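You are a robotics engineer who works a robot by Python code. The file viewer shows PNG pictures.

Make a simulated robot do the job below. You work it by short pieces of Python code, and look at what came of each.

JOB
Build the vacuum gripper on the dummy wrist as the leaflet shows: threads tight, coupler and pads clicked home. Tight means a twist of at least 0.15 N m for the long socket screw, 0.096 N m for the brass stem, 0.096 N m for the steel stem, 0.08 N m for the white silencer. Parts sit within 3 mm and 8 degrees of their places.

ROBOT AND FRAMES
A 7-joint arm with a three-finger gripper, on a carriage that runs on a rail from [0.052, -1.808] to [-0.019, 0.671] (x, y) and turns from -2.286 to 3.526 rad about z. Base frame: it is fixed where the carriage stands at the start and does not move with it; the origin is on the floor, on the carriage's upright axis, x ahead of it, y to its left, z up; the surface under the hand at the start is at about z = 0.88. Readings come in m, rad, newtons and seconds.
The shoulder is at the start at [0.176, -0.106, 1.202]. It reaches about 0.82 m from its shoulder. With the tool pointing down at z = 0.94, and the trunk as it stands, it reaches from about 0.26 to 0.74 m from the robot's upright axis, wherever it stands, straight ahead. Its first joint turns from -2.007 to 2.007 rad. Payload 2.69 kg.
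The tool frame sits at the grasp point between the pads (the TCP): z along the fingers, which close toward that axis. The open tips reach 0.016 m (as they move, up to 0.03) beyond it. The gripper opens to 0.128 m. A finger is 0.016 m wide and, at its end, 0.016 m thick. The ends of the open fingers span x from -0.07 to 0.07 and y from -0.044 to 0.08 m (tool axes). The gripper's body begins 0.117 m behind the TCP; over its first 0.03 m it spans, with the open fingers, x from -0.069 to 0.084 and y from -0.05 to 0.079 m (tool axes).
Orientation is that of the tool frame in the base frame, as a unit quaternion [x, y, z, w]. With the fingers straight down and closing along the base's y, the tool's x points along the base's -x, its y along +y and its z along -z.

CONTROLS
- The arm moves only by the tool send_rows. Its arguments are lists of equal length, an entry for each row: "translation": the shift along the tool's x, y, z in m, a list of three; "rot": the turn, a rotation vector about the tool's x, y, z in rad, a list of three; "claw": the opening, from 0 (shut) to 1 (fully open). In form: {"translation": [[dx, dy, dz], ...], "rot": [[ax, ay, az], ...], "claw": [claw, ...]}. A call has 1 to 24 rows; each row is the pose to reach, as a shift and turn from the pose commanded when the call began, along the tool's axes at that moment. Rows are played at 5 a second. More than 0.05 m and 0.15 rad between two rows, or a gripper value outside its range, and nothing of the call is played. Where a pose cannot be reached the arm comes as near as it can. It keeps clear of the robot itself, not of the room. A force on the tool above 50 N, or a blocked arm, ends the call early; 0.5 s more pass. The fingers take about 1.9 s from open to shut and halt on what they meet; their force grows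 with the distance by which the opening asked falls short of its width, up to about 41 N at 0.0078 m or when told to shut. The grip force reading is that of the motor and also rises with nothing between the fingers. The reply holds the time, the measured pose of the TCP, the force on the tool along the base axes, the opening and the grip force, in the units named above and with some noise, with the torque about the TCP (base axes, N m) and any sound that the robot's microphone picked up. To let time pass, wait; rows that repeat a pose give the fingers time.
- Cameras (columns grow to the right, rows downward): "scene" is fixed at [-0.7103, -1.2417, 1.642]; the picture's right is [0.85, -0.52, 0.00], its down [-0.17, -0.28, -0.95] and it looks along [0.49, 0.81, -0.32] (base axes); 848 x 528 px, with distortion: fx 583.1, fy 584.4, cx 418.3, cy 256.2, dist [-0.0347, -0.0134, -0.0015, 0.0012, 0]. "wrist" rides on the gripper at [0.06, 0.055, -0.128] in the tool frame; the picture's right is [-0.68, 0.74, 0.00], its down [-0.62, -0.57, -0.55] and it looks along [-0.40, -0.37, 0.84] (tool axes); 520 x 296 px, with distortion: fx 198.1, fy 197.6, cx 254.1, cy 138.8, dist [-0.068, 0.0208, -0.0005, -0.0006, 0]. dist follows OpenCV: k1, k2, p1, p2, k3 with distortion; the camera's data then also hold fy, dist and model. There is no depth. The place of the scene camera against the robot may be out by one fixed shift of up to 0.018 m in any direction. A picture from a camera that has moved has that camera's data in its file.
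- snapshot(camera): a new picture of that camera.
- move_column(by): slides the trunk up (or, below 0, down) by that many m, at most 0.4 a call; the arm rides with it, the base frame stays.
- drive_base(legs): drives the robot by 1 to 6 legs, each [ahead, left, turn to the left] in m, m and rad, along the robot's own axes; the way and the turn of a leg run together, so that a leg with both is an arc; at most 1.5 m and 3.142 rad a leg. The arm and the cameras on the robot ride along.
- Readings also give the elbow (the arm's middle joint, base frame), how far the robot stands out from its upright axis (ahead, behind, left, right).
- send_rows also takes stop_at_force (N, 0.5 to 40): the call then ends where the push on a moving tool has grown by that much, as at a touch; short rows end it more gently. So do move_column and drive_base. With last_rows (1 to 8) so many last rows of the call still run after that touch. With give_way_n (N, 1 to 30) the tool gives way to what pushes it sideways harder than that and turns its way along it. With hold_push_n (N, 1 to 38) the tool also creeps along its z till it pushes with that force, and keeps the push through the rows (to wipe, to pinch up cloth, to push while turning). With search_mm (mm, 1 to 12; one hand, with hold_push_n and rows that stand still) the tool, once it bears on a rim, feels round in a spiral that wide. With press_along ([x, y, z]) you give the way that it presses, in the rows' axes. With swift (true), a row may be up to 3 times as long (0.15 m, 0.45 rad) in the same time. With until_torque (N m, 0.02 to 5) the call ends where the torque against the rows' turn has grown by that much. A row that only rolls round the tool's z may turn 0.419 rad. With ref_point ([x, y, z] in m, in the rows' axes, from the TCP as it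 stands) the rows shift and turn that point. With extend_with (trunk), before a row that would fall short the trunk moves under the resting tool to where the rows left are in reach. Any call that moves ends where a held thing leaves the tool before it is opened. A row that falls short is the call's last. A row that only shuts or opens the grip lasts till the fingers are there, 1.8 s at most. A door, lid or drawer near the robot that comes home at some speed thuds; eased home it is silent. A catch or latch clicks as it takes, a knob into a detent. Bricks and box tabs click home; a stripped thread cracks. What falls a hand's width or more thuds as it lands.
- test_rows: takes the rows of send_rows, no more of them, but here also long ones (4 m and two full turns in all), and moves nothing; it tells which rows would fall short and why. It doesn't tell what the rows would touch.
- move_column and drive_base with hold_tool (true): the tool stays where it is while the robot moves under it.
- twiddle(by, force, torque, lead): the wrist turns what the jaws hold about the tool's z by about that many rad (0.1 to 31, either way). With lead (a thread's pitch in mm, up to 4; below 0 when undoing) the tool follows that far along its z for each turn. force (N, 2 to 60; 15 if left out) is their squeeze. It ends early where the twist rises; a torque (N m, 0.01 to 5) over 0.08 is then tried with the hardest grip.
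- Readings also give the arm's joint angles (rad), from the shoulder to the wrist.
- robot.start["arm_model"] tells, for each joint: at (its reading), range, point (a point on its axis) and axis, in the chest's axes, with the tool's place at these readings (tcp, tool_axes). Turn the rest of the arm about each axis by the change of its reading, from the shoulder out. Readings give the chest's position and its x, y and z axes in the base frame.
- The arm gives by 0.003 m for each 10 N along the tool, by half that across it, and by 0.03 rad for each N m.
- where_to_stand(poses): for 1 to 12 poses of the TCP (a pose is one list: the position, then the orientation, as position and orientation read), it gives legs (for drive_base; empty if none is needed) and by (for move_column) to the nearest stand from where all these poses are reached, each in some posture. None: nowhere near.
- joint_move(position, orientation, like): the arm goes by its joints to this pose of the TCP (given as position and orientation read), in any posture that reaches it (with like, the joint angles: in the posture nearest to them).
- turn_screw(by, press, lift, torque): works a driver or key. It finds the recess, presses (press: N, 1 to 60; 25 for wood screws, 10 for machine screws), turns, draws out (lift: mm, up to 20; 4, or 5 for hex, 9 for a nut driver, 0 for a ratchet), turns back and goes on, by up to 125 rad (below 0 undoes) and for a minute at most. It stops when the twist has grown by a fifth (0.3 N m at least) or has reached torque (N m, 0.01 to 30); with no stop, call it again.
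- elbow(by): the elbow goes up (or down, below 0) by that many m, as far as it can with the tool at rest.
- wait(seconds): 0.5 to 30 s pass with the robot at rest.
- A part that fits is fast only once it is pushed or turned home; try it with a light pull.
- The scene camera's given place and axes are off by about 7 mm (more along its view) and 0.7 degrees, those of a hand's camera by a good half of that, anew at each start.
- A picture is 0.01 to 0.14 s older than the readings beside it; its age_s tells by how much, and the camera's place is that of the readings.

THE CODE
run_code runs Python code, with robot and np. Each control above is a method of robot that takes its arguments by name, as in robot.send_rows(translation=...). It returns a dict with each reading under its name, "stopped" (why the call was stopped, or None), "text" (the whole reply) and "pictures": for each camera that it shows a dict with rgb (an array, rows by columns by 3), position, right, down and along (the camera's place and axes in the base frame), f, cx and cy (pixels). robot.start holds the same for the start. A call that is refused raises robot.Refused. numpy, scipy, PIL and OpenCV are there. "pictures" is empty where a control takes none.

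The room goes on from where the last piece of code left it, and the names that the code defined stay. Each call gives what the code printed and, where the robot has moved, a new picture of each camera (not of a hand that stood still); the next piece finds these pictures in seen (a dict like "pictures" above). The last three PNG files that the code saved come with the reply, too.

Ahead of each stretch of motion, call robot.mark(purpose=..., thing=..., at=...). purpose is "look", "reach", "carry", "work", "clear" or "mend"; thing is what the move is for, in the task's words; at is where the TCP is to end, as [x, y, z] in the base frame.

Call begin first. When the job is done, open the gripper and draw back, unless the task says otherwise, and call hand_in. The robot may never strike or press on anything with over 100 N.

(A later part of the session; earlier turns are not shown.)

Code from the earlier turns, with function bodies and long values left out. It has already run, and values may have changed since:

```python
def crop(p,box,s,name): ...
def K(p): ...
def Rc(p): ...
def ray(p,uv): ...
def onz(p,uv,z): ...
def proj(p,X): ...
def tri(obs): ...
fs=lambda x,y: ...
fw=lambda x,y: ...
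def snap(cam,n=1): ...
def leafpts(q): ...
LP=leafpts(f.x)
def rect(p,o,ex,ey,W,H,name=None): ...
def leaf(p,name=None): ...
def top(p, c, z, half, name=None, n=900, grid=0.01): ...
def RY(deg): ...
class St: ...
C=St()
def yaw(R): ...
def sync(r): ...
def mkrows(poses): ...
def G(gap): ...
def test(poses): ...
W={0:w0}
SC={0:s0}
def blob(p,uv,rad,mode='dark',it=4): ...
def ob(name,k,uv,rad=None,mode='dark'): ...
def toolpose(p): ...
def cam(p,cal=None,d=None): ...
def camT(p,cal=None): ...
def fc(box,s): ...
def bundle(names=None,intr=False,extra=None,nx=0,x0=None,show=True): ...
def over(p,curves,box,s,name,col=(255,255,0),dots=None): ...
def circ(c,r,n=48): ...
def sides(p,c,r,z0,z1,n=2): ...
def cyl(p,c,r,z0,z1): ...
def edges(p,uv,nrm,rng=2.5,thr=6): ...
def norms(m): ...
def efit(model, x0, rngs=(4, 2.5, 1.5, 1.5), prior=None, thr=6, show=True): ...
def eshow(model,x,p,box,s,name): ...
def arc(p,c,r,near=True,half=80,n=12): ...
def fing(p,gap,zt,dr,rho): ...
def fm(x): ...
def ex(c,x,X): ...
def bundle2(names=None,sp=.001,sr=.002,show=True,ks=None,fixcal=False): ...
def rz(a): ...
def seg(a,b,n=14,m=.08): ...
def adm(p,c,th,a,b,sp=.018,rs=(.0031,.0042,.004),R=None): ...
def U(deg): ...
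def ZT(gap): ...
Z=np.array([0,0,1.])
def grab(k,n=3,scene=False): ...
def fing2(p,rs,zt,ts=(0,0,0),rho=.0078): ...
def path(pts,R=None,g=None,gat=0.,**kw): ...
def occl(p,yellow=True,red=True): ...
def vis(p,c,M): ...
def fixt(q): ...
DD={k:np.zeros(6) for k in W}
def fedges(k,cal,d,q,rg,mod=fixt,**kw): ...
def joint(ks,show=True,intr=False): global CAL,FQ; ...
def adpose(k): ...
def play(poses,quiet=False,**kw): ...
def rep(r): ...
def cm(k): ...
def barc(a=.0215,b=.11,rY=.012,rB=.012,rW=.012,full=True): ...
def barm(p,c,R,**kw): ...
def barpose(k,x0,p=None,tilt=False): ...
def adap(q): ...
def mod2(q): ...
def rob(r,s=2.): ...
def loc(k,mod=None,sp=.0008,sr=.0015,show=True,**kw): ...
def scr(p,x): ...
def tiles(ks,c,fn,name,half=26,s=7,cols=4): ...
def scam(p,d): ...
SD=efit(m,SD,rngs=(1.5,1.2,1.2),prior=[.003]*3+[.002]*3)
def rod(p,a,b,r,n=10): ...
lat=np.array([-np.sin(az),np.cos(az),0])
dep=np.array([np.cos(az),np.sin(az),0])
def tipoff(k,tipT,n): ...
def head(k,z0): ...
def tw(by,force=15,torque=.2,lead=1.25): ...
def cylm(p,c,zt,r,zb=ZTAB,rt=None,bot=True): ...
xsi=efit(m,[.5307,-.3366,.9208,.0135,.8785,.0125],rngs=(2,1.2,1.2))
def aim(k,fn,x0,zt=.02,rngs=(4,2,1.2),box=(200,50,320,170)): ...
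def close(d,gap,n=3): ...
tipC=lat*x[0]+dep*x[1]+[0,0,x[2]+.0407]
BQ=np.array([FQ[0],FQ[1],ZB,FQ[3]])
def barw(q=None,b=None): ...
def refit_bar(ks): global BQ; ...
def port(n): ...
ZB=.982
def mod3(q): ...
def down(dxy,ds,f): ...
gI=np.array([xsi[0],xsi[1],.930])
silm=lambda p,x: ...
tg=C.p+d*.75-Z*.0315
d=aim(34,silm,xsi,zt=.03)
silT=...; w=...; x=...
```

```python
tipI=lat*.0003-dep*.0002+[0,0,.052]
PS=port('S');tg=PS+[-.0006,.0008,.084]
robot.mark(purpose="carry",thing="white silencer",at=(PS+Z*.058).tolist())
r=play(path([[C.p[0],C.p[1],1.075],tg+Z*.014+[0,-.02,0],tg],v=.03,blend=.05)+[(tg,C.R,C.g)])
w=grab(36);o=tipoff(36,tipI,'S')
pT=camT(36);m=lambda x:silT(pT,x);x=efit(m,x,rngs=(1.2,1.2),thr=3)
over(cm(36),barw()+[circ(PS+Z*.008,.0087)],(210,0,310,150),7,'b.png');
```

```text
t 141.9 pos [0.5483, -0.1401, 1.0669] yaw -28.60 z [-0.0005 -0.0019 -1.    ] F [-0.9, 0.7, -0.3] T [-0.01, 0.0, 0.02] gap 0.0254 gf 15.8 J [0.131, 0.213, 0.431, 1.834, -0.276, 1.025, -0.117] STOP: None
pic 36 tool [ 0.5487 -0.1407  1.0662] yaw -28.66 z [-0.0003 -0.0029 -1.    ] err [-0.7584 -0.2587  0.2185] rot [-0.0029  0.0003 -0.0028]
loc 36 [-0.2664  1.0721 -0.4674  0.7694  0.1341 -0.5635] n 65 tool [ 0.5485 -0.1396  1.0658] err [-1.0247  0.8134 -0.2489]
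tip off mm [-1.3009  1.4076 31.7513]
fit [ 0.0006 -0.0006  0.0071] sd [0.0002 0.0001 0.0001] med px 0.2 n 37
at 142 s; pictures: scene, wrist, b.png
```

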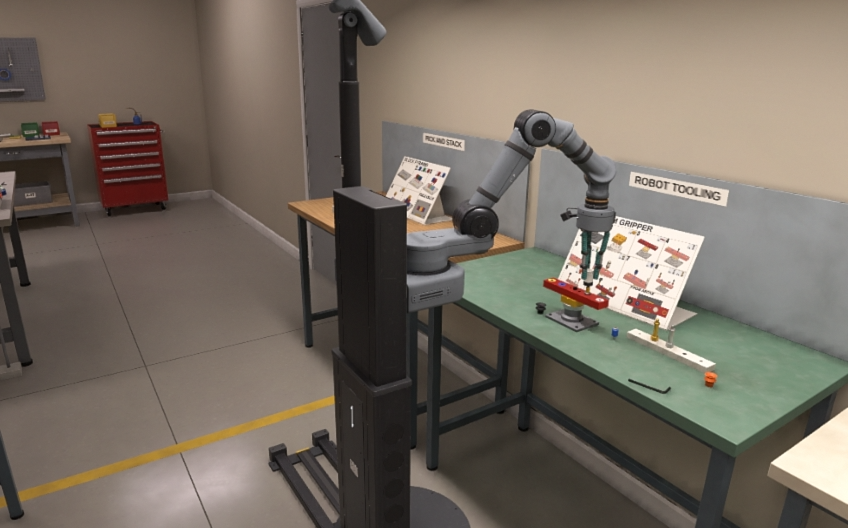

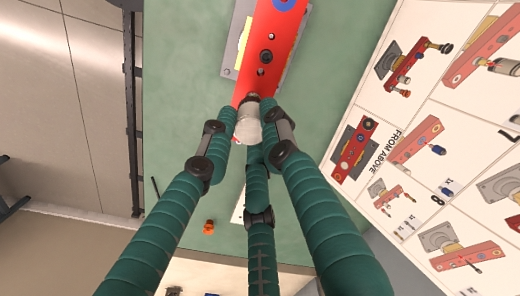

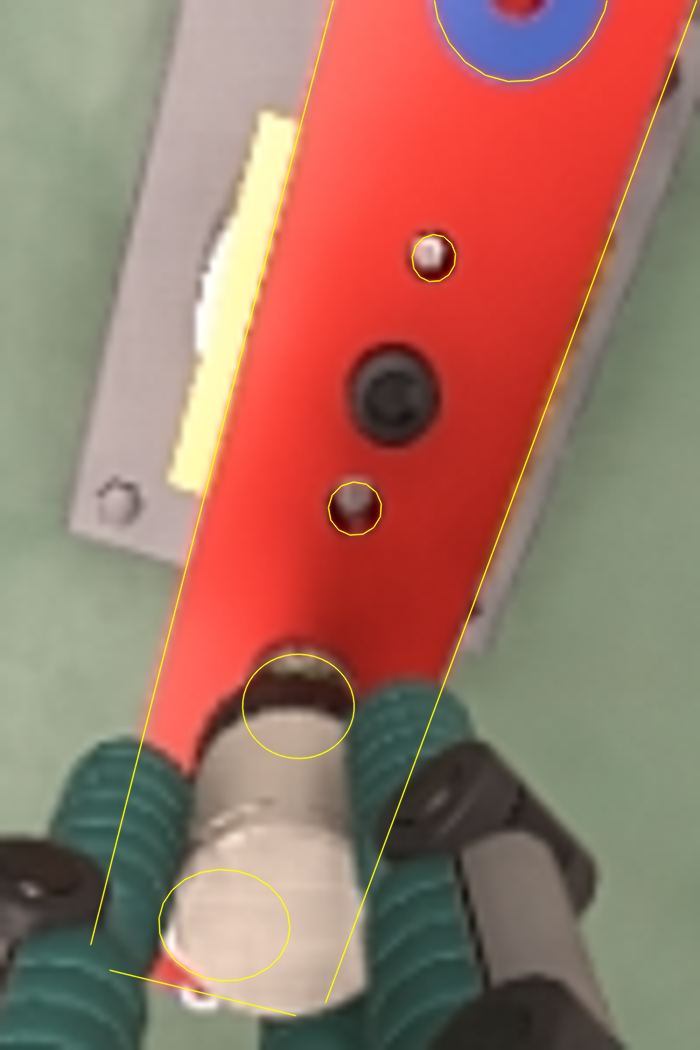

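```python
r=down(-o*.8,[.002,.005,.008,.012,.016,.019,.0205],4)
w=grab(37);o=tipoff(37,tipI,'S')
if not r['stopped']:
    r=down(-o*.8,[.001,.002,.0035,.005,.0065,.008,.0095,.011],5)
    w=grab(38,scene=True);o=tipoff(38,tipI,'S');crop(w,(200,50,320,170),6,'a.png');crop(SC[38],(555,250,625,320),10,'b.png')
```

```text
t 143.7 pos [0.5504, -0.141, 1.046] yaw -28.60 z [ 0.  0. -1.] F [0.0, 0.0, -0.1] T [0.01, -0.02, -0.02] gap 0.0254 gf 15.0 J [0.126, 0.222, 0.476, 1.854, -0.251, 0.944, -0.098] STOP: None
pic 37 tool [ 0.5513 -0.142   1.0462] yaw -28.69 z [ 0.0006  0.0013 -1.    ] err [ 0.7815 -0.4061  0.7175] rot [ 0.0013 -0.0006 -0.0034]
loc 37 [-0.2342  0.9024 -0.3394  0.4003 -0.0049 -1.0552] n 65 tool [ 0.5511 -0.1411  1.0459] err [0.5472 0.4963 0.3782]
tip off mm [ 1.3684  0.1645 11.8783]
t 145.7 pos [0.5494, -0.1411, 1.041] yaw -28.60 z [-0.0039  0.001  -1.    ] F [0.1, 0.4, 0.6] T [0.05, 0.1, -0.01] gap 0.0254 gf 15.5 J [0.126, 0.223, 0.487, 1.864, -0.244, 0.923, -0.093] STOP: stopped in row 7: the force on the tool changed by as much as was asked; the commanded pose now lies on the row's line, as far along as the tool got
pic 38 tool [ 0.5501 -0.1416  1.0406] yaw -28.73 z [-0.002   0.0002 -1.    ] err [ 0.7015  0.066  -0.3631] rot [ 0.0002  0.002  -0.004 ]
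loc 38 [-0.2843  1.037  -0.5632  0.9154  0.0356 -0.2703] n 68 tool [ 0.5498 -0.1406  1.0401] err [ 0.4172  1.103  -0.9263]
tip off mm [0.008  0.6082 6.073 ]
at 146 s; pictures: scene, wrist, a.png, b.png
```

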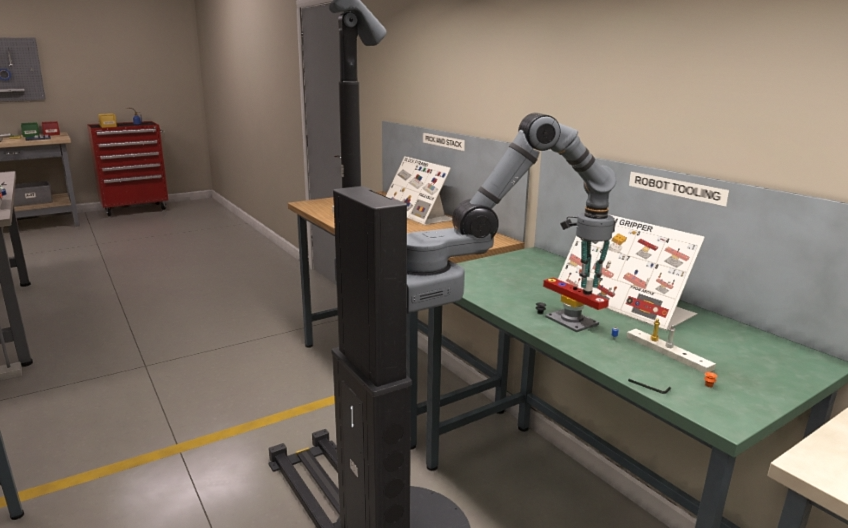

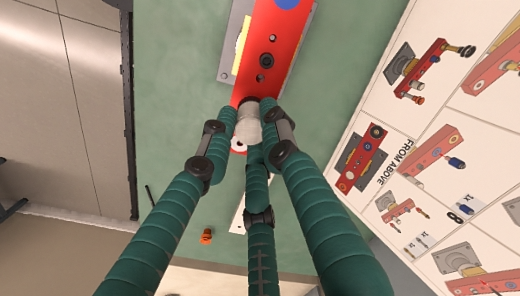

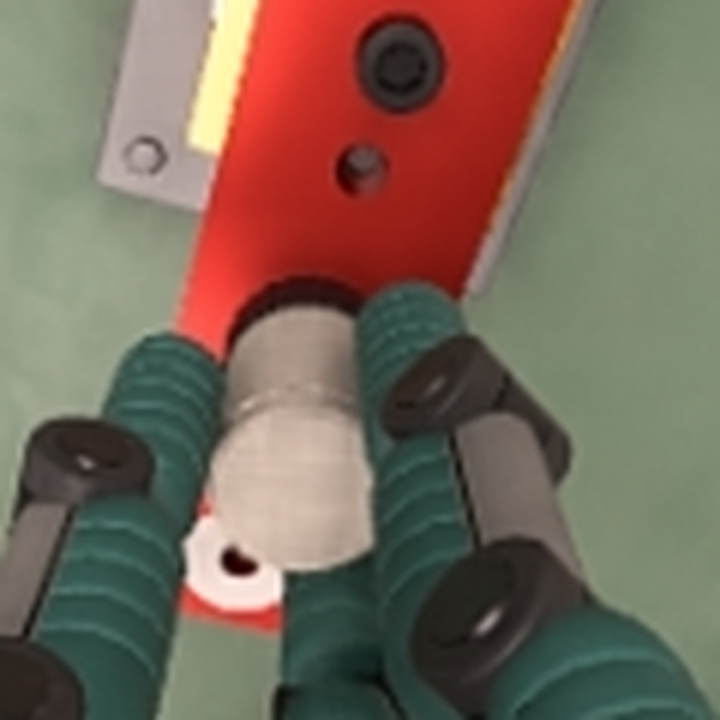

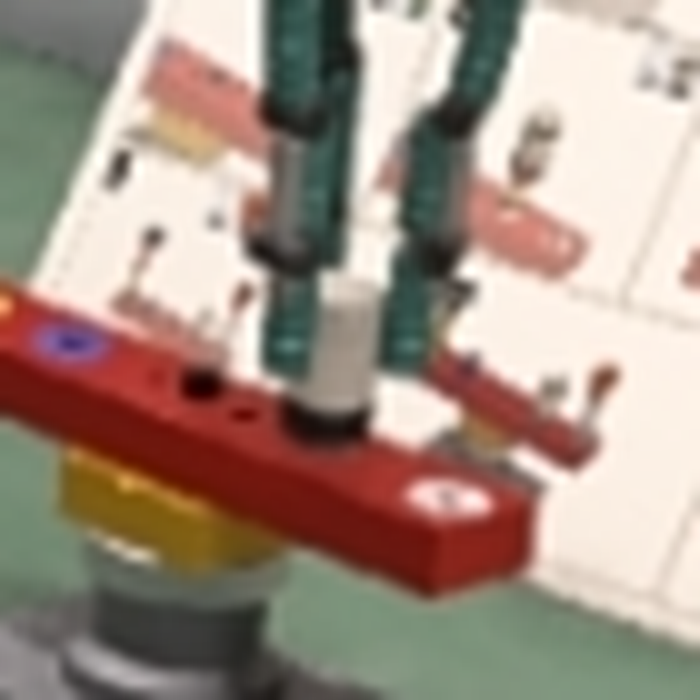

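```python
robot.mark(purpose="work",thing="white silencer",at=(PS+Z*.052).tolist())
def tw(by,force=15,torque=.2,lead=1.25):
    r=robot.twiddle(by=by,force=force,torque=torque,lead=lead);C.last=r;sync(r);C.g=G(r['finger_gap']);rep(r);return r
def siltop(k,z0):
    p=loc(k,mod3,yellow=False,red=False)
    def m(x): return [(p,circ([PS[0]+x[1],PS[1]+x[2],x[0]],.0128,36)),(p,arc(p,np.array([PS[0]+x[1],PS[1]+x[2],x[0]-.045]),.0131,half=60))]
    x=efit(m,[z0,0,0],rngs=(2.5,1.2,1.2),prior=[.01,.0003,.00002],thr=4);eshow(m,x,W[k],(215,80,295,160),10,'a.png')
    print('top over bar mm',(x[0]-ZB)*1000,'axis off',(C.t+C.Ra[:,2]*.018-PS)*1000);return x
h=siltop(38,1.033)
r=tw(10,15,.125,1.4)
w=grab(39);h=siltop(39,1.031)
```

```text
loc 38 [-0.2843  1.037  -0.5632  0.9154  0.0356 -0.2703] n 68 tool [ 0.5498 -0.1406  1.0401] err [ 0.4172  1.103  -0.9263]
fit [ 1.0316 -0.0002  0.    ] sd [0.0002 0.0001 0.    ] med px 0.18 n 45
top over bar mm 49.5971986175594 axis off [-0.2727  0.6646 40.0737]
t 169.3 pos [0.5502, -0.1402, 1.038] yaw -61.85 z [-0.0147  0.0065 -0.9999] F [-0.2, -0.6, 0.0] T [-0.01, -0.01, 0.0] gap 0.038 gf 0.1 J [0.026, 0.365, 0.518, 1.82, -0.253, 0.956, 0.435] STOP: None
    {'mean force': [-0.08, -0.33, 0.13], 'fingers rolled': 10.001, 'strokes': 5}
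pic 39 tool [ 0.5501 -0.1411  1.0363] yaw -61.96 z [-0.0158  0.0071 -0.9999] err [-0.0569 -0.9082 -1.7165] rot [ 0.0005  0.001  -0.0019]
loc 39 [ 0.4448  0.1962  0.2376 -0.1343 -0.1298 -0.5444] n 65 tool [ 0.5506 -0.1409  1.0365] err [ 0.3879 -0.712  -1.4789]
fit [ 1.0287 -0.0001  0.    ] sd [0.0001 0.0001 0.    ] med px 0.18 n 49
top over bar mm 46.726446123233735 axis off [ 0.2238  0.4695 36.5237]
at 169 s; pictures: scene, wrist, a.png
```

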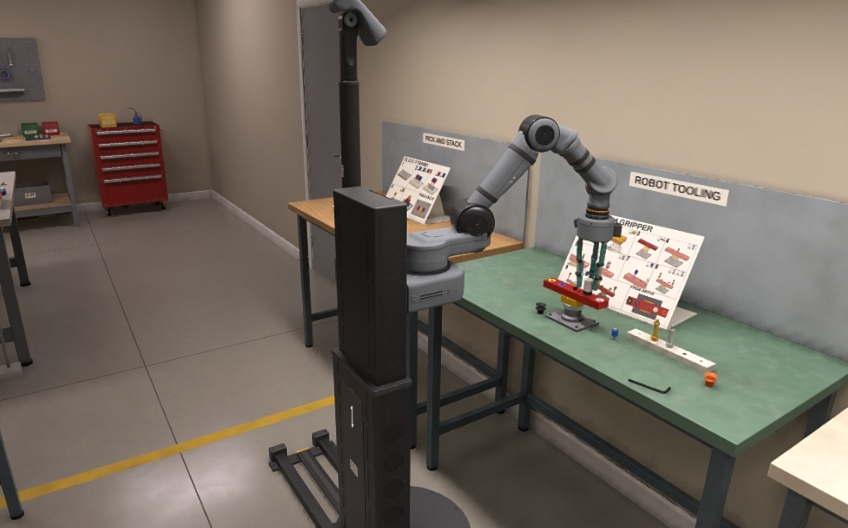

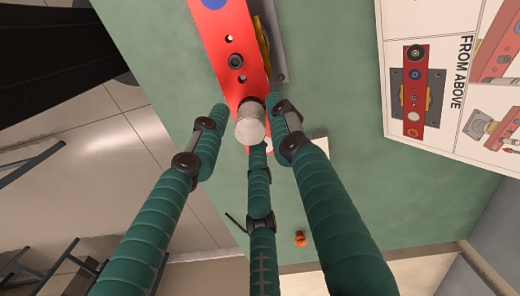

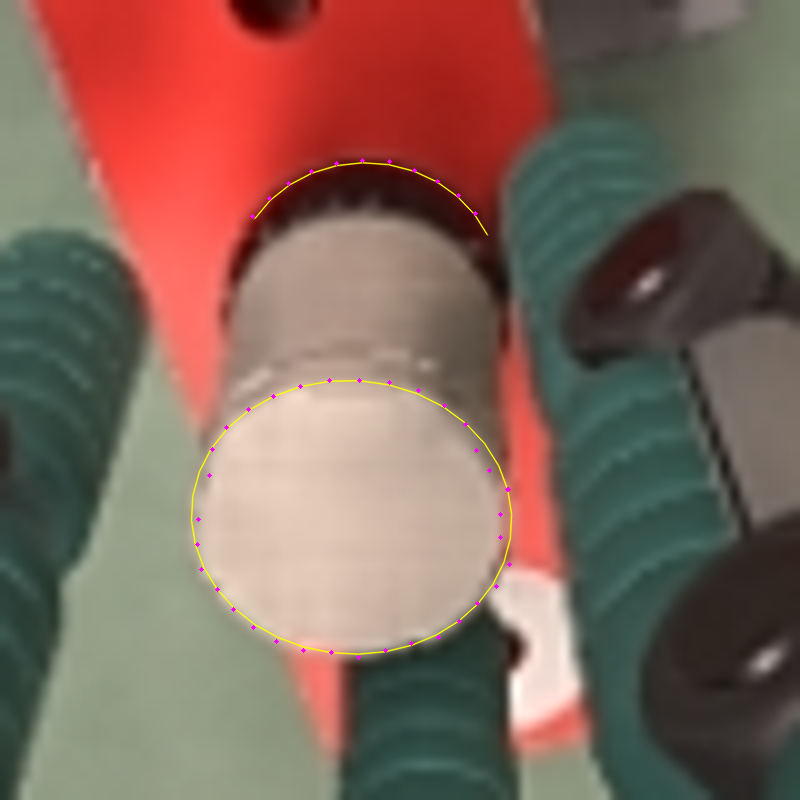

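```python
r=play([(C.p+[-.0004,-.0004,0],RY(yaw(C.R)),C.g)])
r=tw(22,15,.125,1.2)
w=grab(40,scene=True);h=siltop(40,1.026);crop(SC[40],(555,250,625,320),10,'b.png')
```

```text
t 169.8 pos [0.5491, -0.1426, 1.0373] yaw -61.85 z [-0.001  -0.0017 -1.    ] F [0.0, 0.0, 0.0] T [0.0, -0.02, 0.03] gap 0.038 gf 0.0 J [0.019, 0.375, 0.504, 1.848, -0.246, 0.92, 0.445] STOP: None
t 193.5 pos [0.5506, -0.141, 1.0358] yaw -142.55 z [-0.0038 -0.0013 -1.    ] F [-0.8, 0.5, 0.5] T [0.01, -0.02, 0.0] gap 0.038 gf 0.0 J [-0.18, 0.646, 0.557, 1.761, -0.26, 0.965, 1.77] STOP: the twist at the wrist rose to the torque asked for
    {'mean force': [-0.04, 0.29, 0.06], 'fingers rolled': 8.098, 'strokes': 5}
pic 40 tool [ 0.5489 -0.1417  1.0348] yaw -142.63 z [-0.0033 -0.0022 -1.    ] err [-1.6861 -0.6798 -1.0487] rot [-0.0009 -0.0005 -0.0014]
loc 40 [ 1.7611  0.6445 -0.1785  0.262   0.0383 -1.7727] n 148 tool [ 0.5507 -0.141   1.0346] err [ 0.075  -0.0354 -1.2272]
fit [ 1.0282  0.0005 -0.    ] sd [0.0004 0.0002 0.    ] med px 0.1 n 51
top over bar mm 46.152216489189655 axis off [ 0.5323  0.1874 34.5729]
at 194 s; pictures: scene, wrist, a.png, b.png
```

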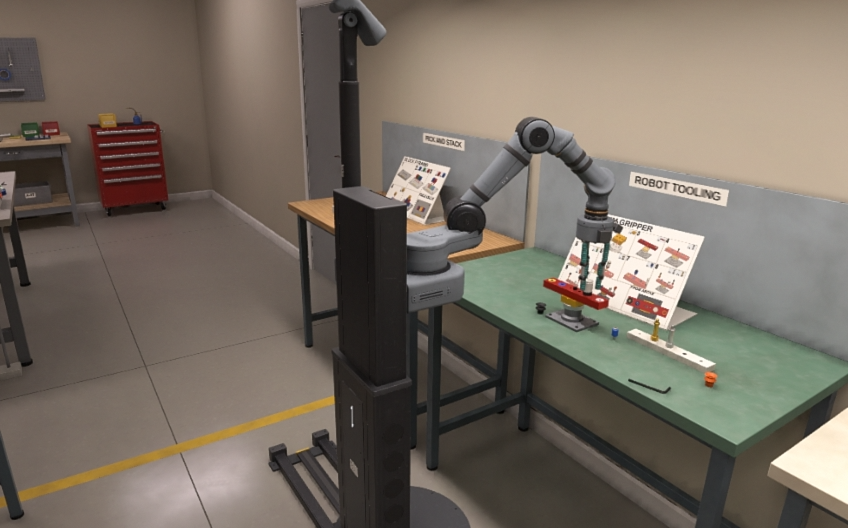

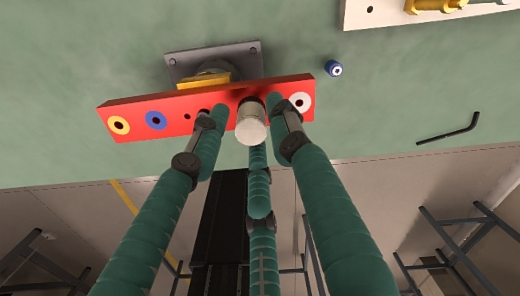

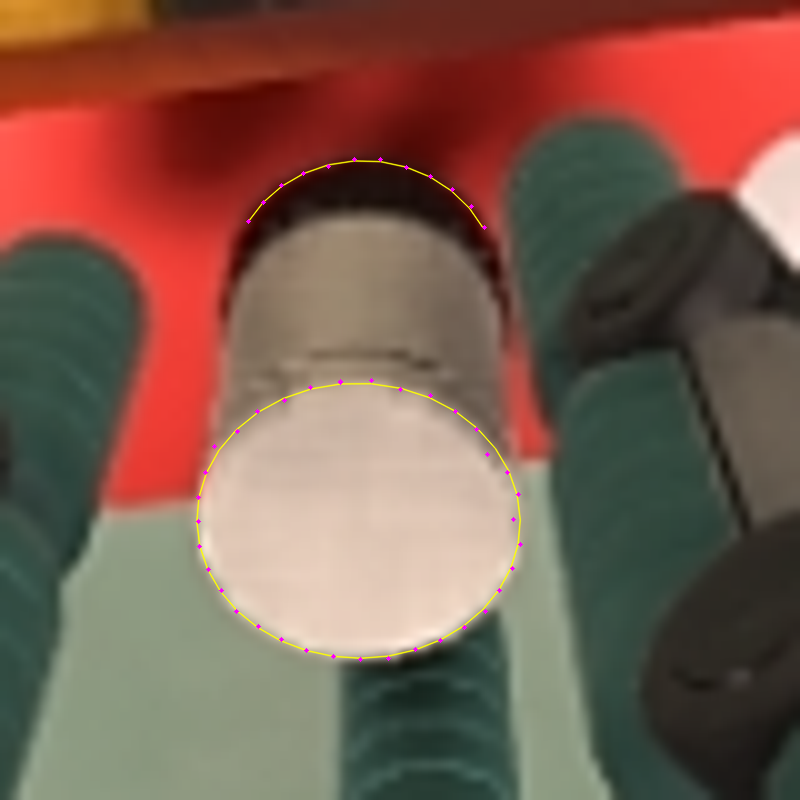

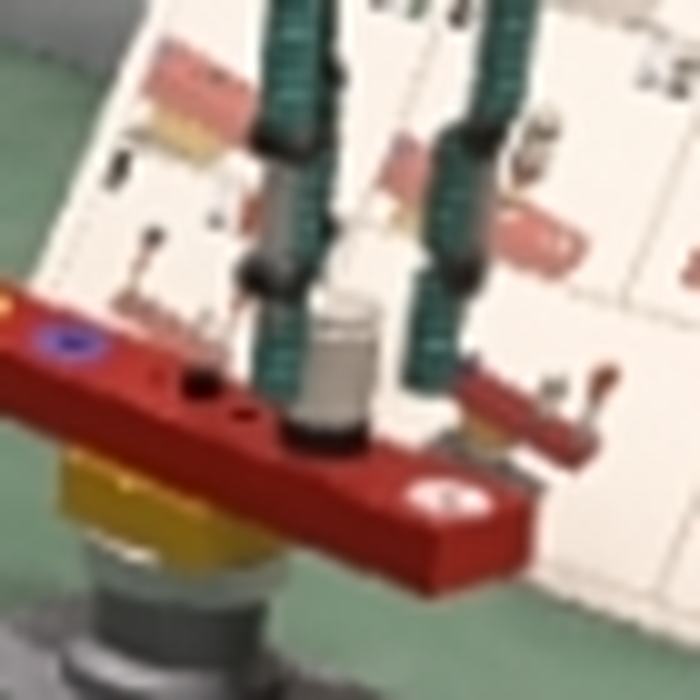

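```python
DD[33]=np.array([-.0003,.0012,0,0,0,0]);DD[34]=np.array([-.0002,0,0,0,0,0]);DD[35]=np.zeros(6)
def coup(p,x):
    c=np.array(x[:2]);zt,rw,ri,rb,z1,z0=x[2:8]
    return [(p,q) for q in [circ([*c,zt],rw,20),circ([*c,zt],ri,12)]+sides(p,c,rb,z0+.002,z1-.002,8)+[arc(p,np.r_[c,z0],rb,half=70,n=8)]]
ks=(1,2,5,6,19,21,33,40)
m=lambda x:sum([coup(cm(k),x) for k in ks],[])
xu=efit(m,[.561,-.2485,.913,.0068,.003,.0105,.910,.890],rngs=(2.5,1.5,1.2),prior=[.01,.01,.01,.002,.002,.002,.0001,.005])
tiles(ks,[xu[0],xu[1],.9],lambda p:cyl(p,xu,xu[5],xu[7],xu[6])+[circ(xu[:3],xu[3])],'a.png',half=30,s=6)
ps=scam(SC[40],SD);over(ps,cyl(ps,xu,xu[5],xu[7],xu[6])+cyl(ps,xu,.004,.878,xu[7]),(600,318,630,348),25,'b.png')
rect(cm(31),LP[3]+(LP[2]-LP[3])*.5+(LP[0]-LP[3])*.36,(LP[2]-LP[3])*.5,(LP[0]-LP[3])*.34,1400,680,'c.png');
```

```text
code9:14: RuntimeWarning: invalid value encountered in arccos
  d=np.array(p['position'][:2])-c[:2];D=np.linalg.norm(d);a=np.arctan2(d[1],d[0]);b=np.arccos(min(1,r/D))
fit [ 0.5611 -0.2485  0.9139  0.0056  0.0027  0.0089  0.91    0.8907] sd [0.     0.     0.0001 0.     0.     0.     0.0001 0.0001] med px 0.18 n 407
at 194 s; pictures: a.png, b.png, c.png
```

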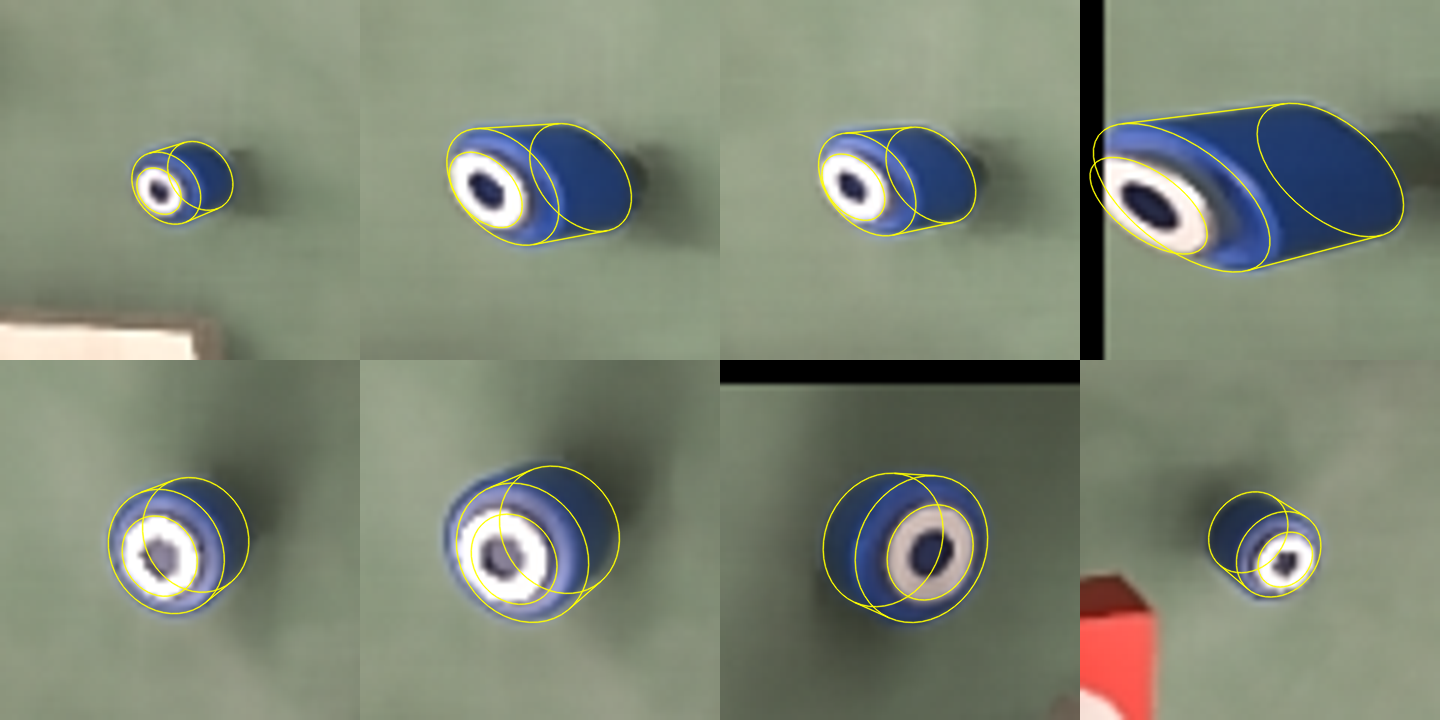

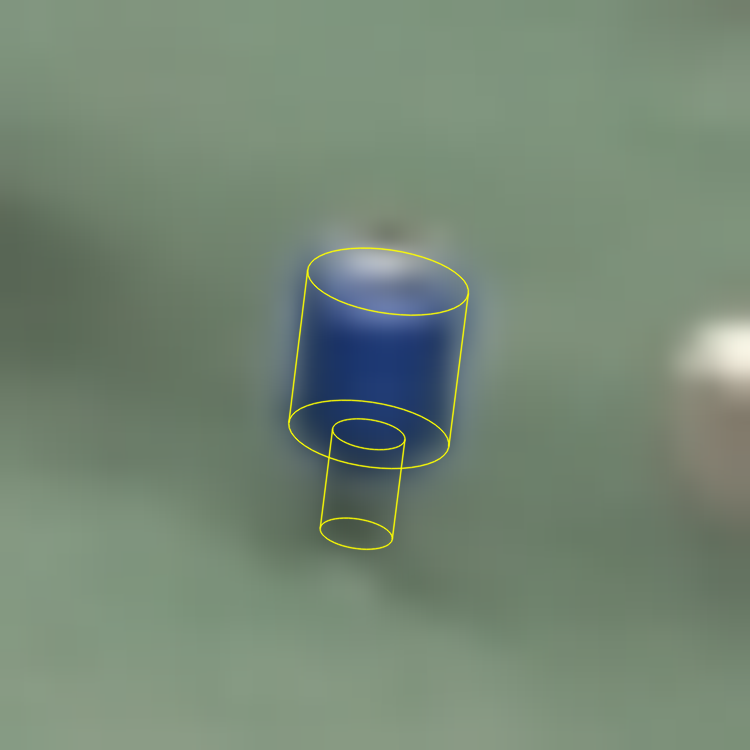

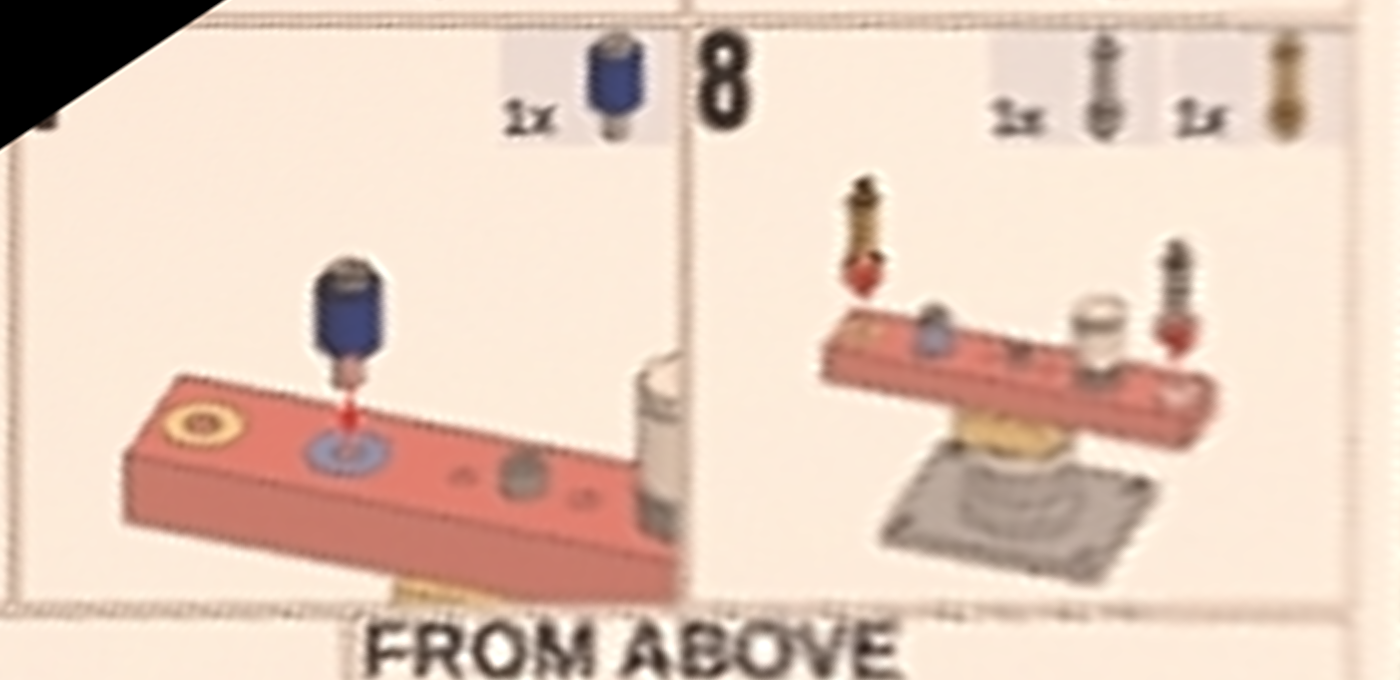

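```python
gU=np.array([xu[0],xu[1],.9225])
robot.mark(purpose="reach",thing="blue coupler",at=gU.tolist())
tg=gU+[-.0003,.0005,.03]
r=play(path([C.p+Z*.048,[tg[0],tg[1]-.002,1.078],tg],RY(-60),G(.032),gat=.4,v=.03,rr=(.1,.7),blend=.03)+[(tg,RY(-60),G(.032))])
w=grab(41,scene=True)
cpm=lambda p,x:coup(p,np.r_[x,xu[2:]])
d=aim(41,cpm,xu,zt=.04)
```

```text
t 199.1 pos [0.5607, -0.2468, 0.9509] yaw -60.26 z [-0.002  -0.0035 -1.    ] F [-0.7, -1.0, 0.6] T [0.0, 0.0, -0.02] gap 0.0319 gf 0.1 J [0.182, 0.379, 0.826, 1.637, -0.209, 0.787, 0.29] STOP: None
pic 41 tool [ 0.5601 -0.2478  0.951 ] yaw -60.25 z [-0.0001 -0.0013 -1.    ] err [-0.6409  0.1918 -1.4967] rot [-0.0013  0.0001 -0.0043]
fit [ 0.5598 -0.2499] sd [0.0001 0.0001] med px 0.15 n 54
need mm [-0.3083 -2.0279]
at 199 s; pictures: scene, wrist, a.png
```

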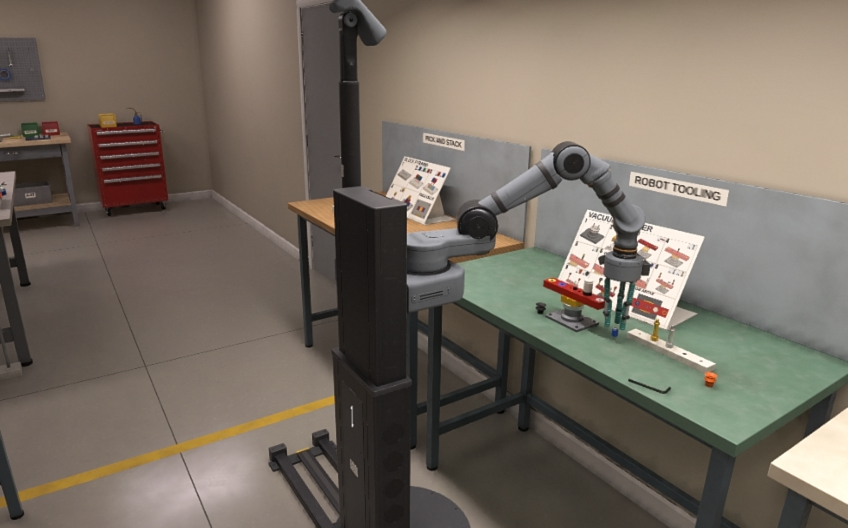

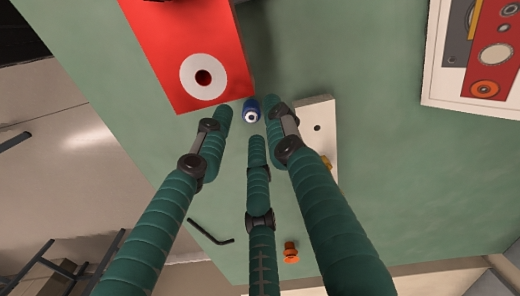

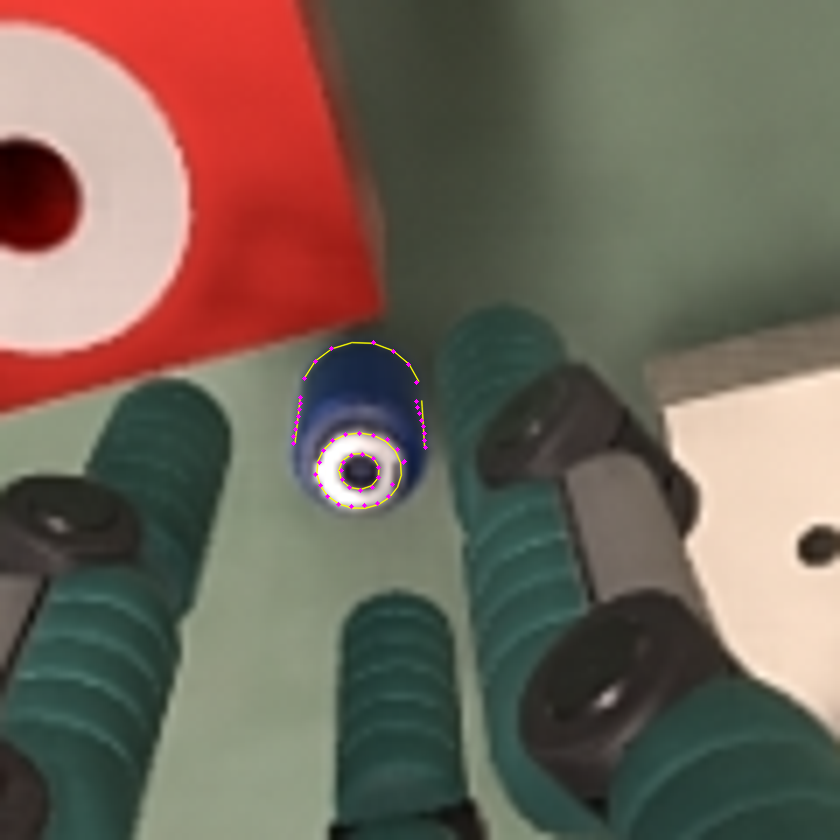

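```python
p=loc(41,mod3,yellow=False,red=False);m=lambda x:cpm(p,x);x=efit(m,xu[:2],rngs=(3,1.2));d2=np.r_[x-(C.t+C.Ra[:,2]*.02)[:2],0];print(d2*1000)
tg=C.p+(d+d2)/2*.75-Z*.0295
r=play(path(tg,v=.012)+[(tg,C.R,C.g)])
w=grab(42,scene=True);p=loc(42,mod3,yellow=False,red=False);print('by bar',(x-C.t[:2])*1000)
d=aim(42,cpm,xu,zt=.02);crop(SC[42],(570,240,660,350),9,'b.png')
```

```text
code21:10: RuntimeWarning: invalid value encountered in cast
  m=proj(p,c);u=np.round(m[:,0]).astype(int);v=np.round(m[:,1]).astype(int)
loc 41 [ 0.7875  1.7949  0.5204 -0.2689  0.1794 -0.6398] n 44 tool [ 0.5609 -0.2461  0.9515] err [ 0.1466  1.9867 -0.9764]
fit [ 0.5605 -0.2484] sd [0.0001 0.0001] med px 0.13 n 54
[-0.3777 -2.3113  0.    ]
t 200.3 pos [0.5605, -0.2482, 0.9226] yaw -60.26 z [-0.002  -0.0035 -1.    ] F [-0.4, -0.3, 0.0] T [0.02, 0.01, 0.01] gap 0.0319 gf 0.0 J [0.182, 0.384, 0.906, 1.621, -0.19, 0.714, 0.304] STOP: None
pic 42 tool [ 0.5613 -0.2506  0.9209] yaw -60.19 z [-0.0023 -0.0012 -1.    ] err [ 0.8175 -0.8884 -2.064 ] rot [-0.0012  0.0023 -0.0033]
loc 42 [-0.1679  1.53    0.7764 -0.3724  0.1565  0.113 ] n 43 tool [ 0.5611 -0.249   0.9217] err [ 0.6496  0.6416 -1.2875]
by bar [-0.63    0.6303]
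fit [ 0.5609 -0.2497] sd [0.0001 0.0001] med px 0.14 n 48
need mm [-0.3687  0.906 ]
at 200 s; pictures: scene, wrist, a.png, b.png
```

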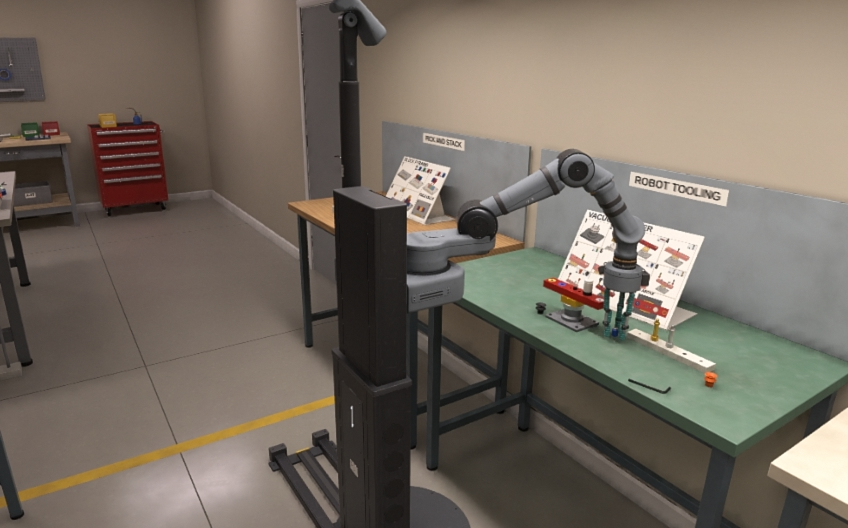

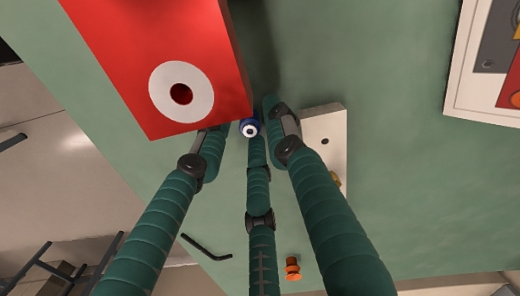

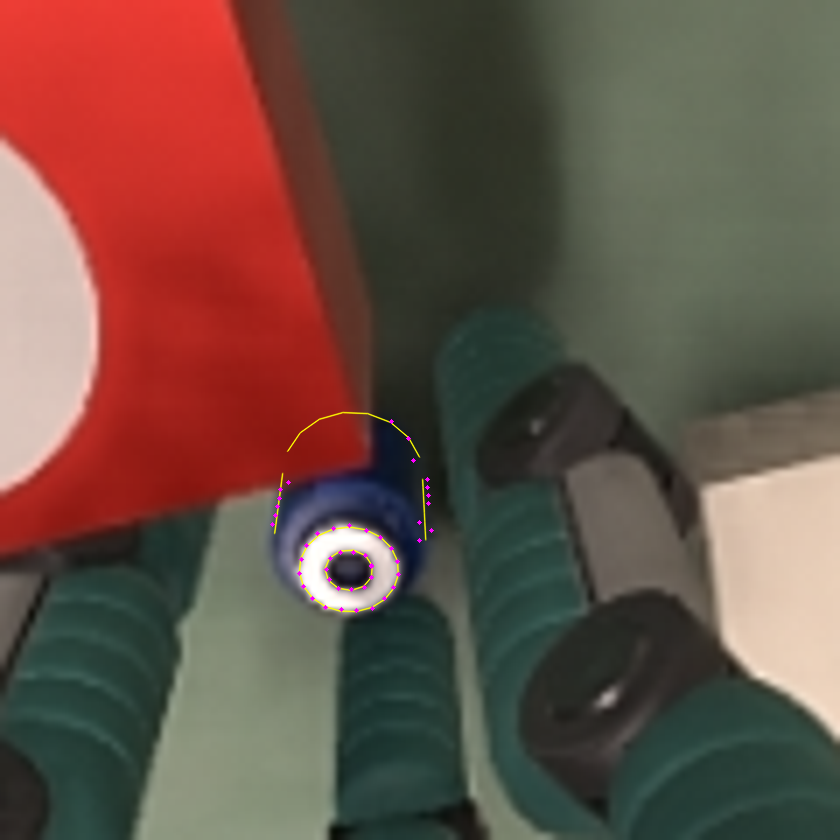

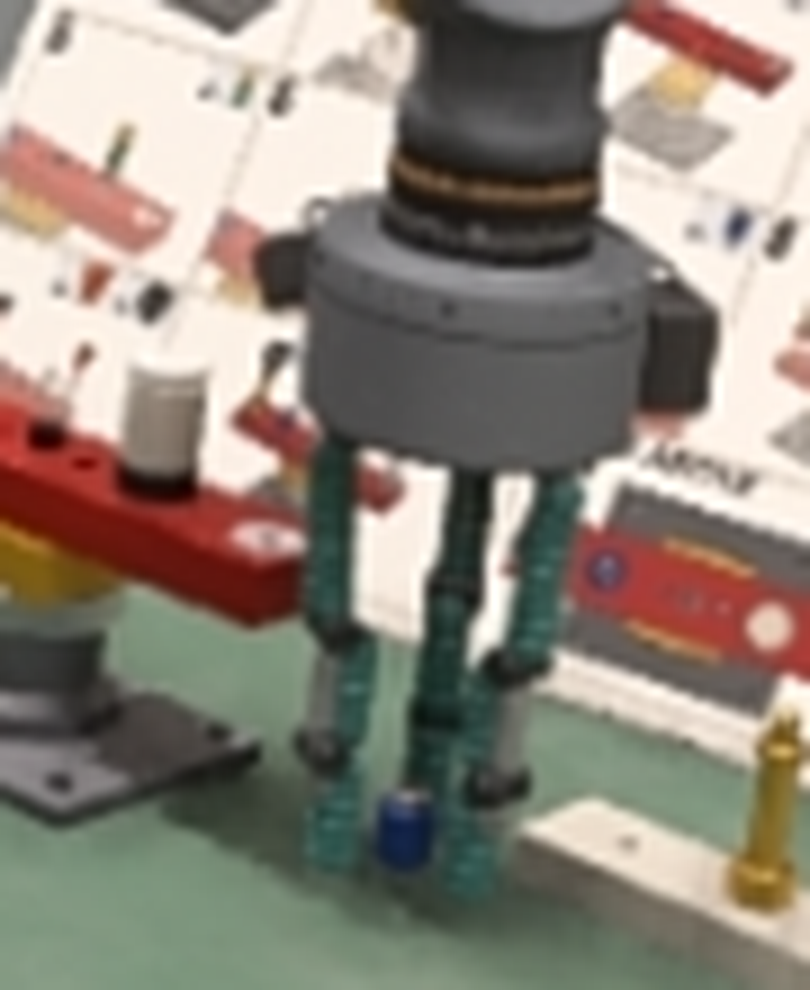

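```python
r=close(np.array([-.0004,.0005,0]),.0108)
w=grab(43);crop(w,(200,70,320,170),6,'a.png')
if .016<r['finger_gap']<.02:
    PB=port('B');tg=PB+[-.0003,0,.044+.007]
    robot.mark(purpose="carry",thing="blue coupler",at=(PB+Z*.032).tolist())
    r=play(path([[C.p[0],C.p[1]-.002,1.095],[tg[0],tg[1],1.09],tg],RY(-45),v=.03,rr=(.3,.8),blend=.04)+[(tg,RY(-45),C.g)])
    w=grab(44,scene=True);pT=camT(44)
    def cpT(pT,x):
        h=np.array([0,0,.02]);t=lat*x[0]+dep*x[1]+[0,0,x[2]+.036];at=lambda z:h+(t-h)*(z-.02)/(t[2]-.02)
        return [(pT,circ(at(x[2]),xu[3],20)),(pT,circ(at(x[2]),xu[4],12)),(pT,arc(pT,at(x[2]+.0232),.0089,half=55))]
    m=lambda x:cpT(pT,x);x=efit(m,[0,0,.008],rngs=(2,1.2),prior=[.0005,.0005,.002]);tipU=lat*x[0]+dep*x[1]+[0,0,x[2]+.036]
    over(pT,[c for _,c in m(x)]+[circ(tipU,.0038)],(225,85,280,145),15,'b.png');o=tipoff(44,tipU,'B')
    over(cm(44),barw(),(190,0,320,150),6,'c.png')
```

```text
t 201.6 pos [0.5605, -0.2482, 0.9225] yaw -60.26 z [-0.002  -0.0035 -1.    ] F [-0.5, 0.5, 0.3] T [0.02, 0.02, 0.01] gap 0.0177 gf 24.8 J [0.182, 0.386, 0.906, 1.621, -0.19, 0.714, 0.304] STOP: None
    {'mean force': [-0.02, -0.39, -0.07]}
pic 43 tool [ 0.5613 -0.2506  0.9207] yaw -60.18 z [-0.0023 -0.0013 -1.    ] err [ 1.2303 -1.4088 -2.2531] rot [-0.0013  0.0023 -0.0031]
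t 205.8 pos [0.5455, -0.0408, 1.0312] yaw -45.18 z [ 0.0015  0.0037 -1.    ] F [-0.6, 0.6, -0.6] T [-0.01, 0.01, 0.0] gap 0.0179 gf 25.6 J [-0.098, 0.271, 0.447, 1.986, -0.209, 0.822, 0.398] STOP: None
pic 44 tool [ 0.5466 -0.0418  1.0323] yaw -45.24 z [ 0.0027  0.0042 -1.    ] err [ 0.2207 -0.3851 -0.7279] rot [ 0.0042 -0.0026 -0.0041]
fit [0.0006 0.0008 0.007 ] sd [0.0001 0.0003 0.0002] med px 0.15 n 42
loc 44 [ 0.2267  1.6633 -0.0163 -0.1202 -0.0571 -0.7319] n 71 tool [ 0.5469 -0.0401  1.0323] err [ 0.4474  1.2782 -0.7443]
tip off mm [0.8551 2.2588 7.2377]
at 206 s; pictures: scene, wrist, a.png, b.png, c.png
```

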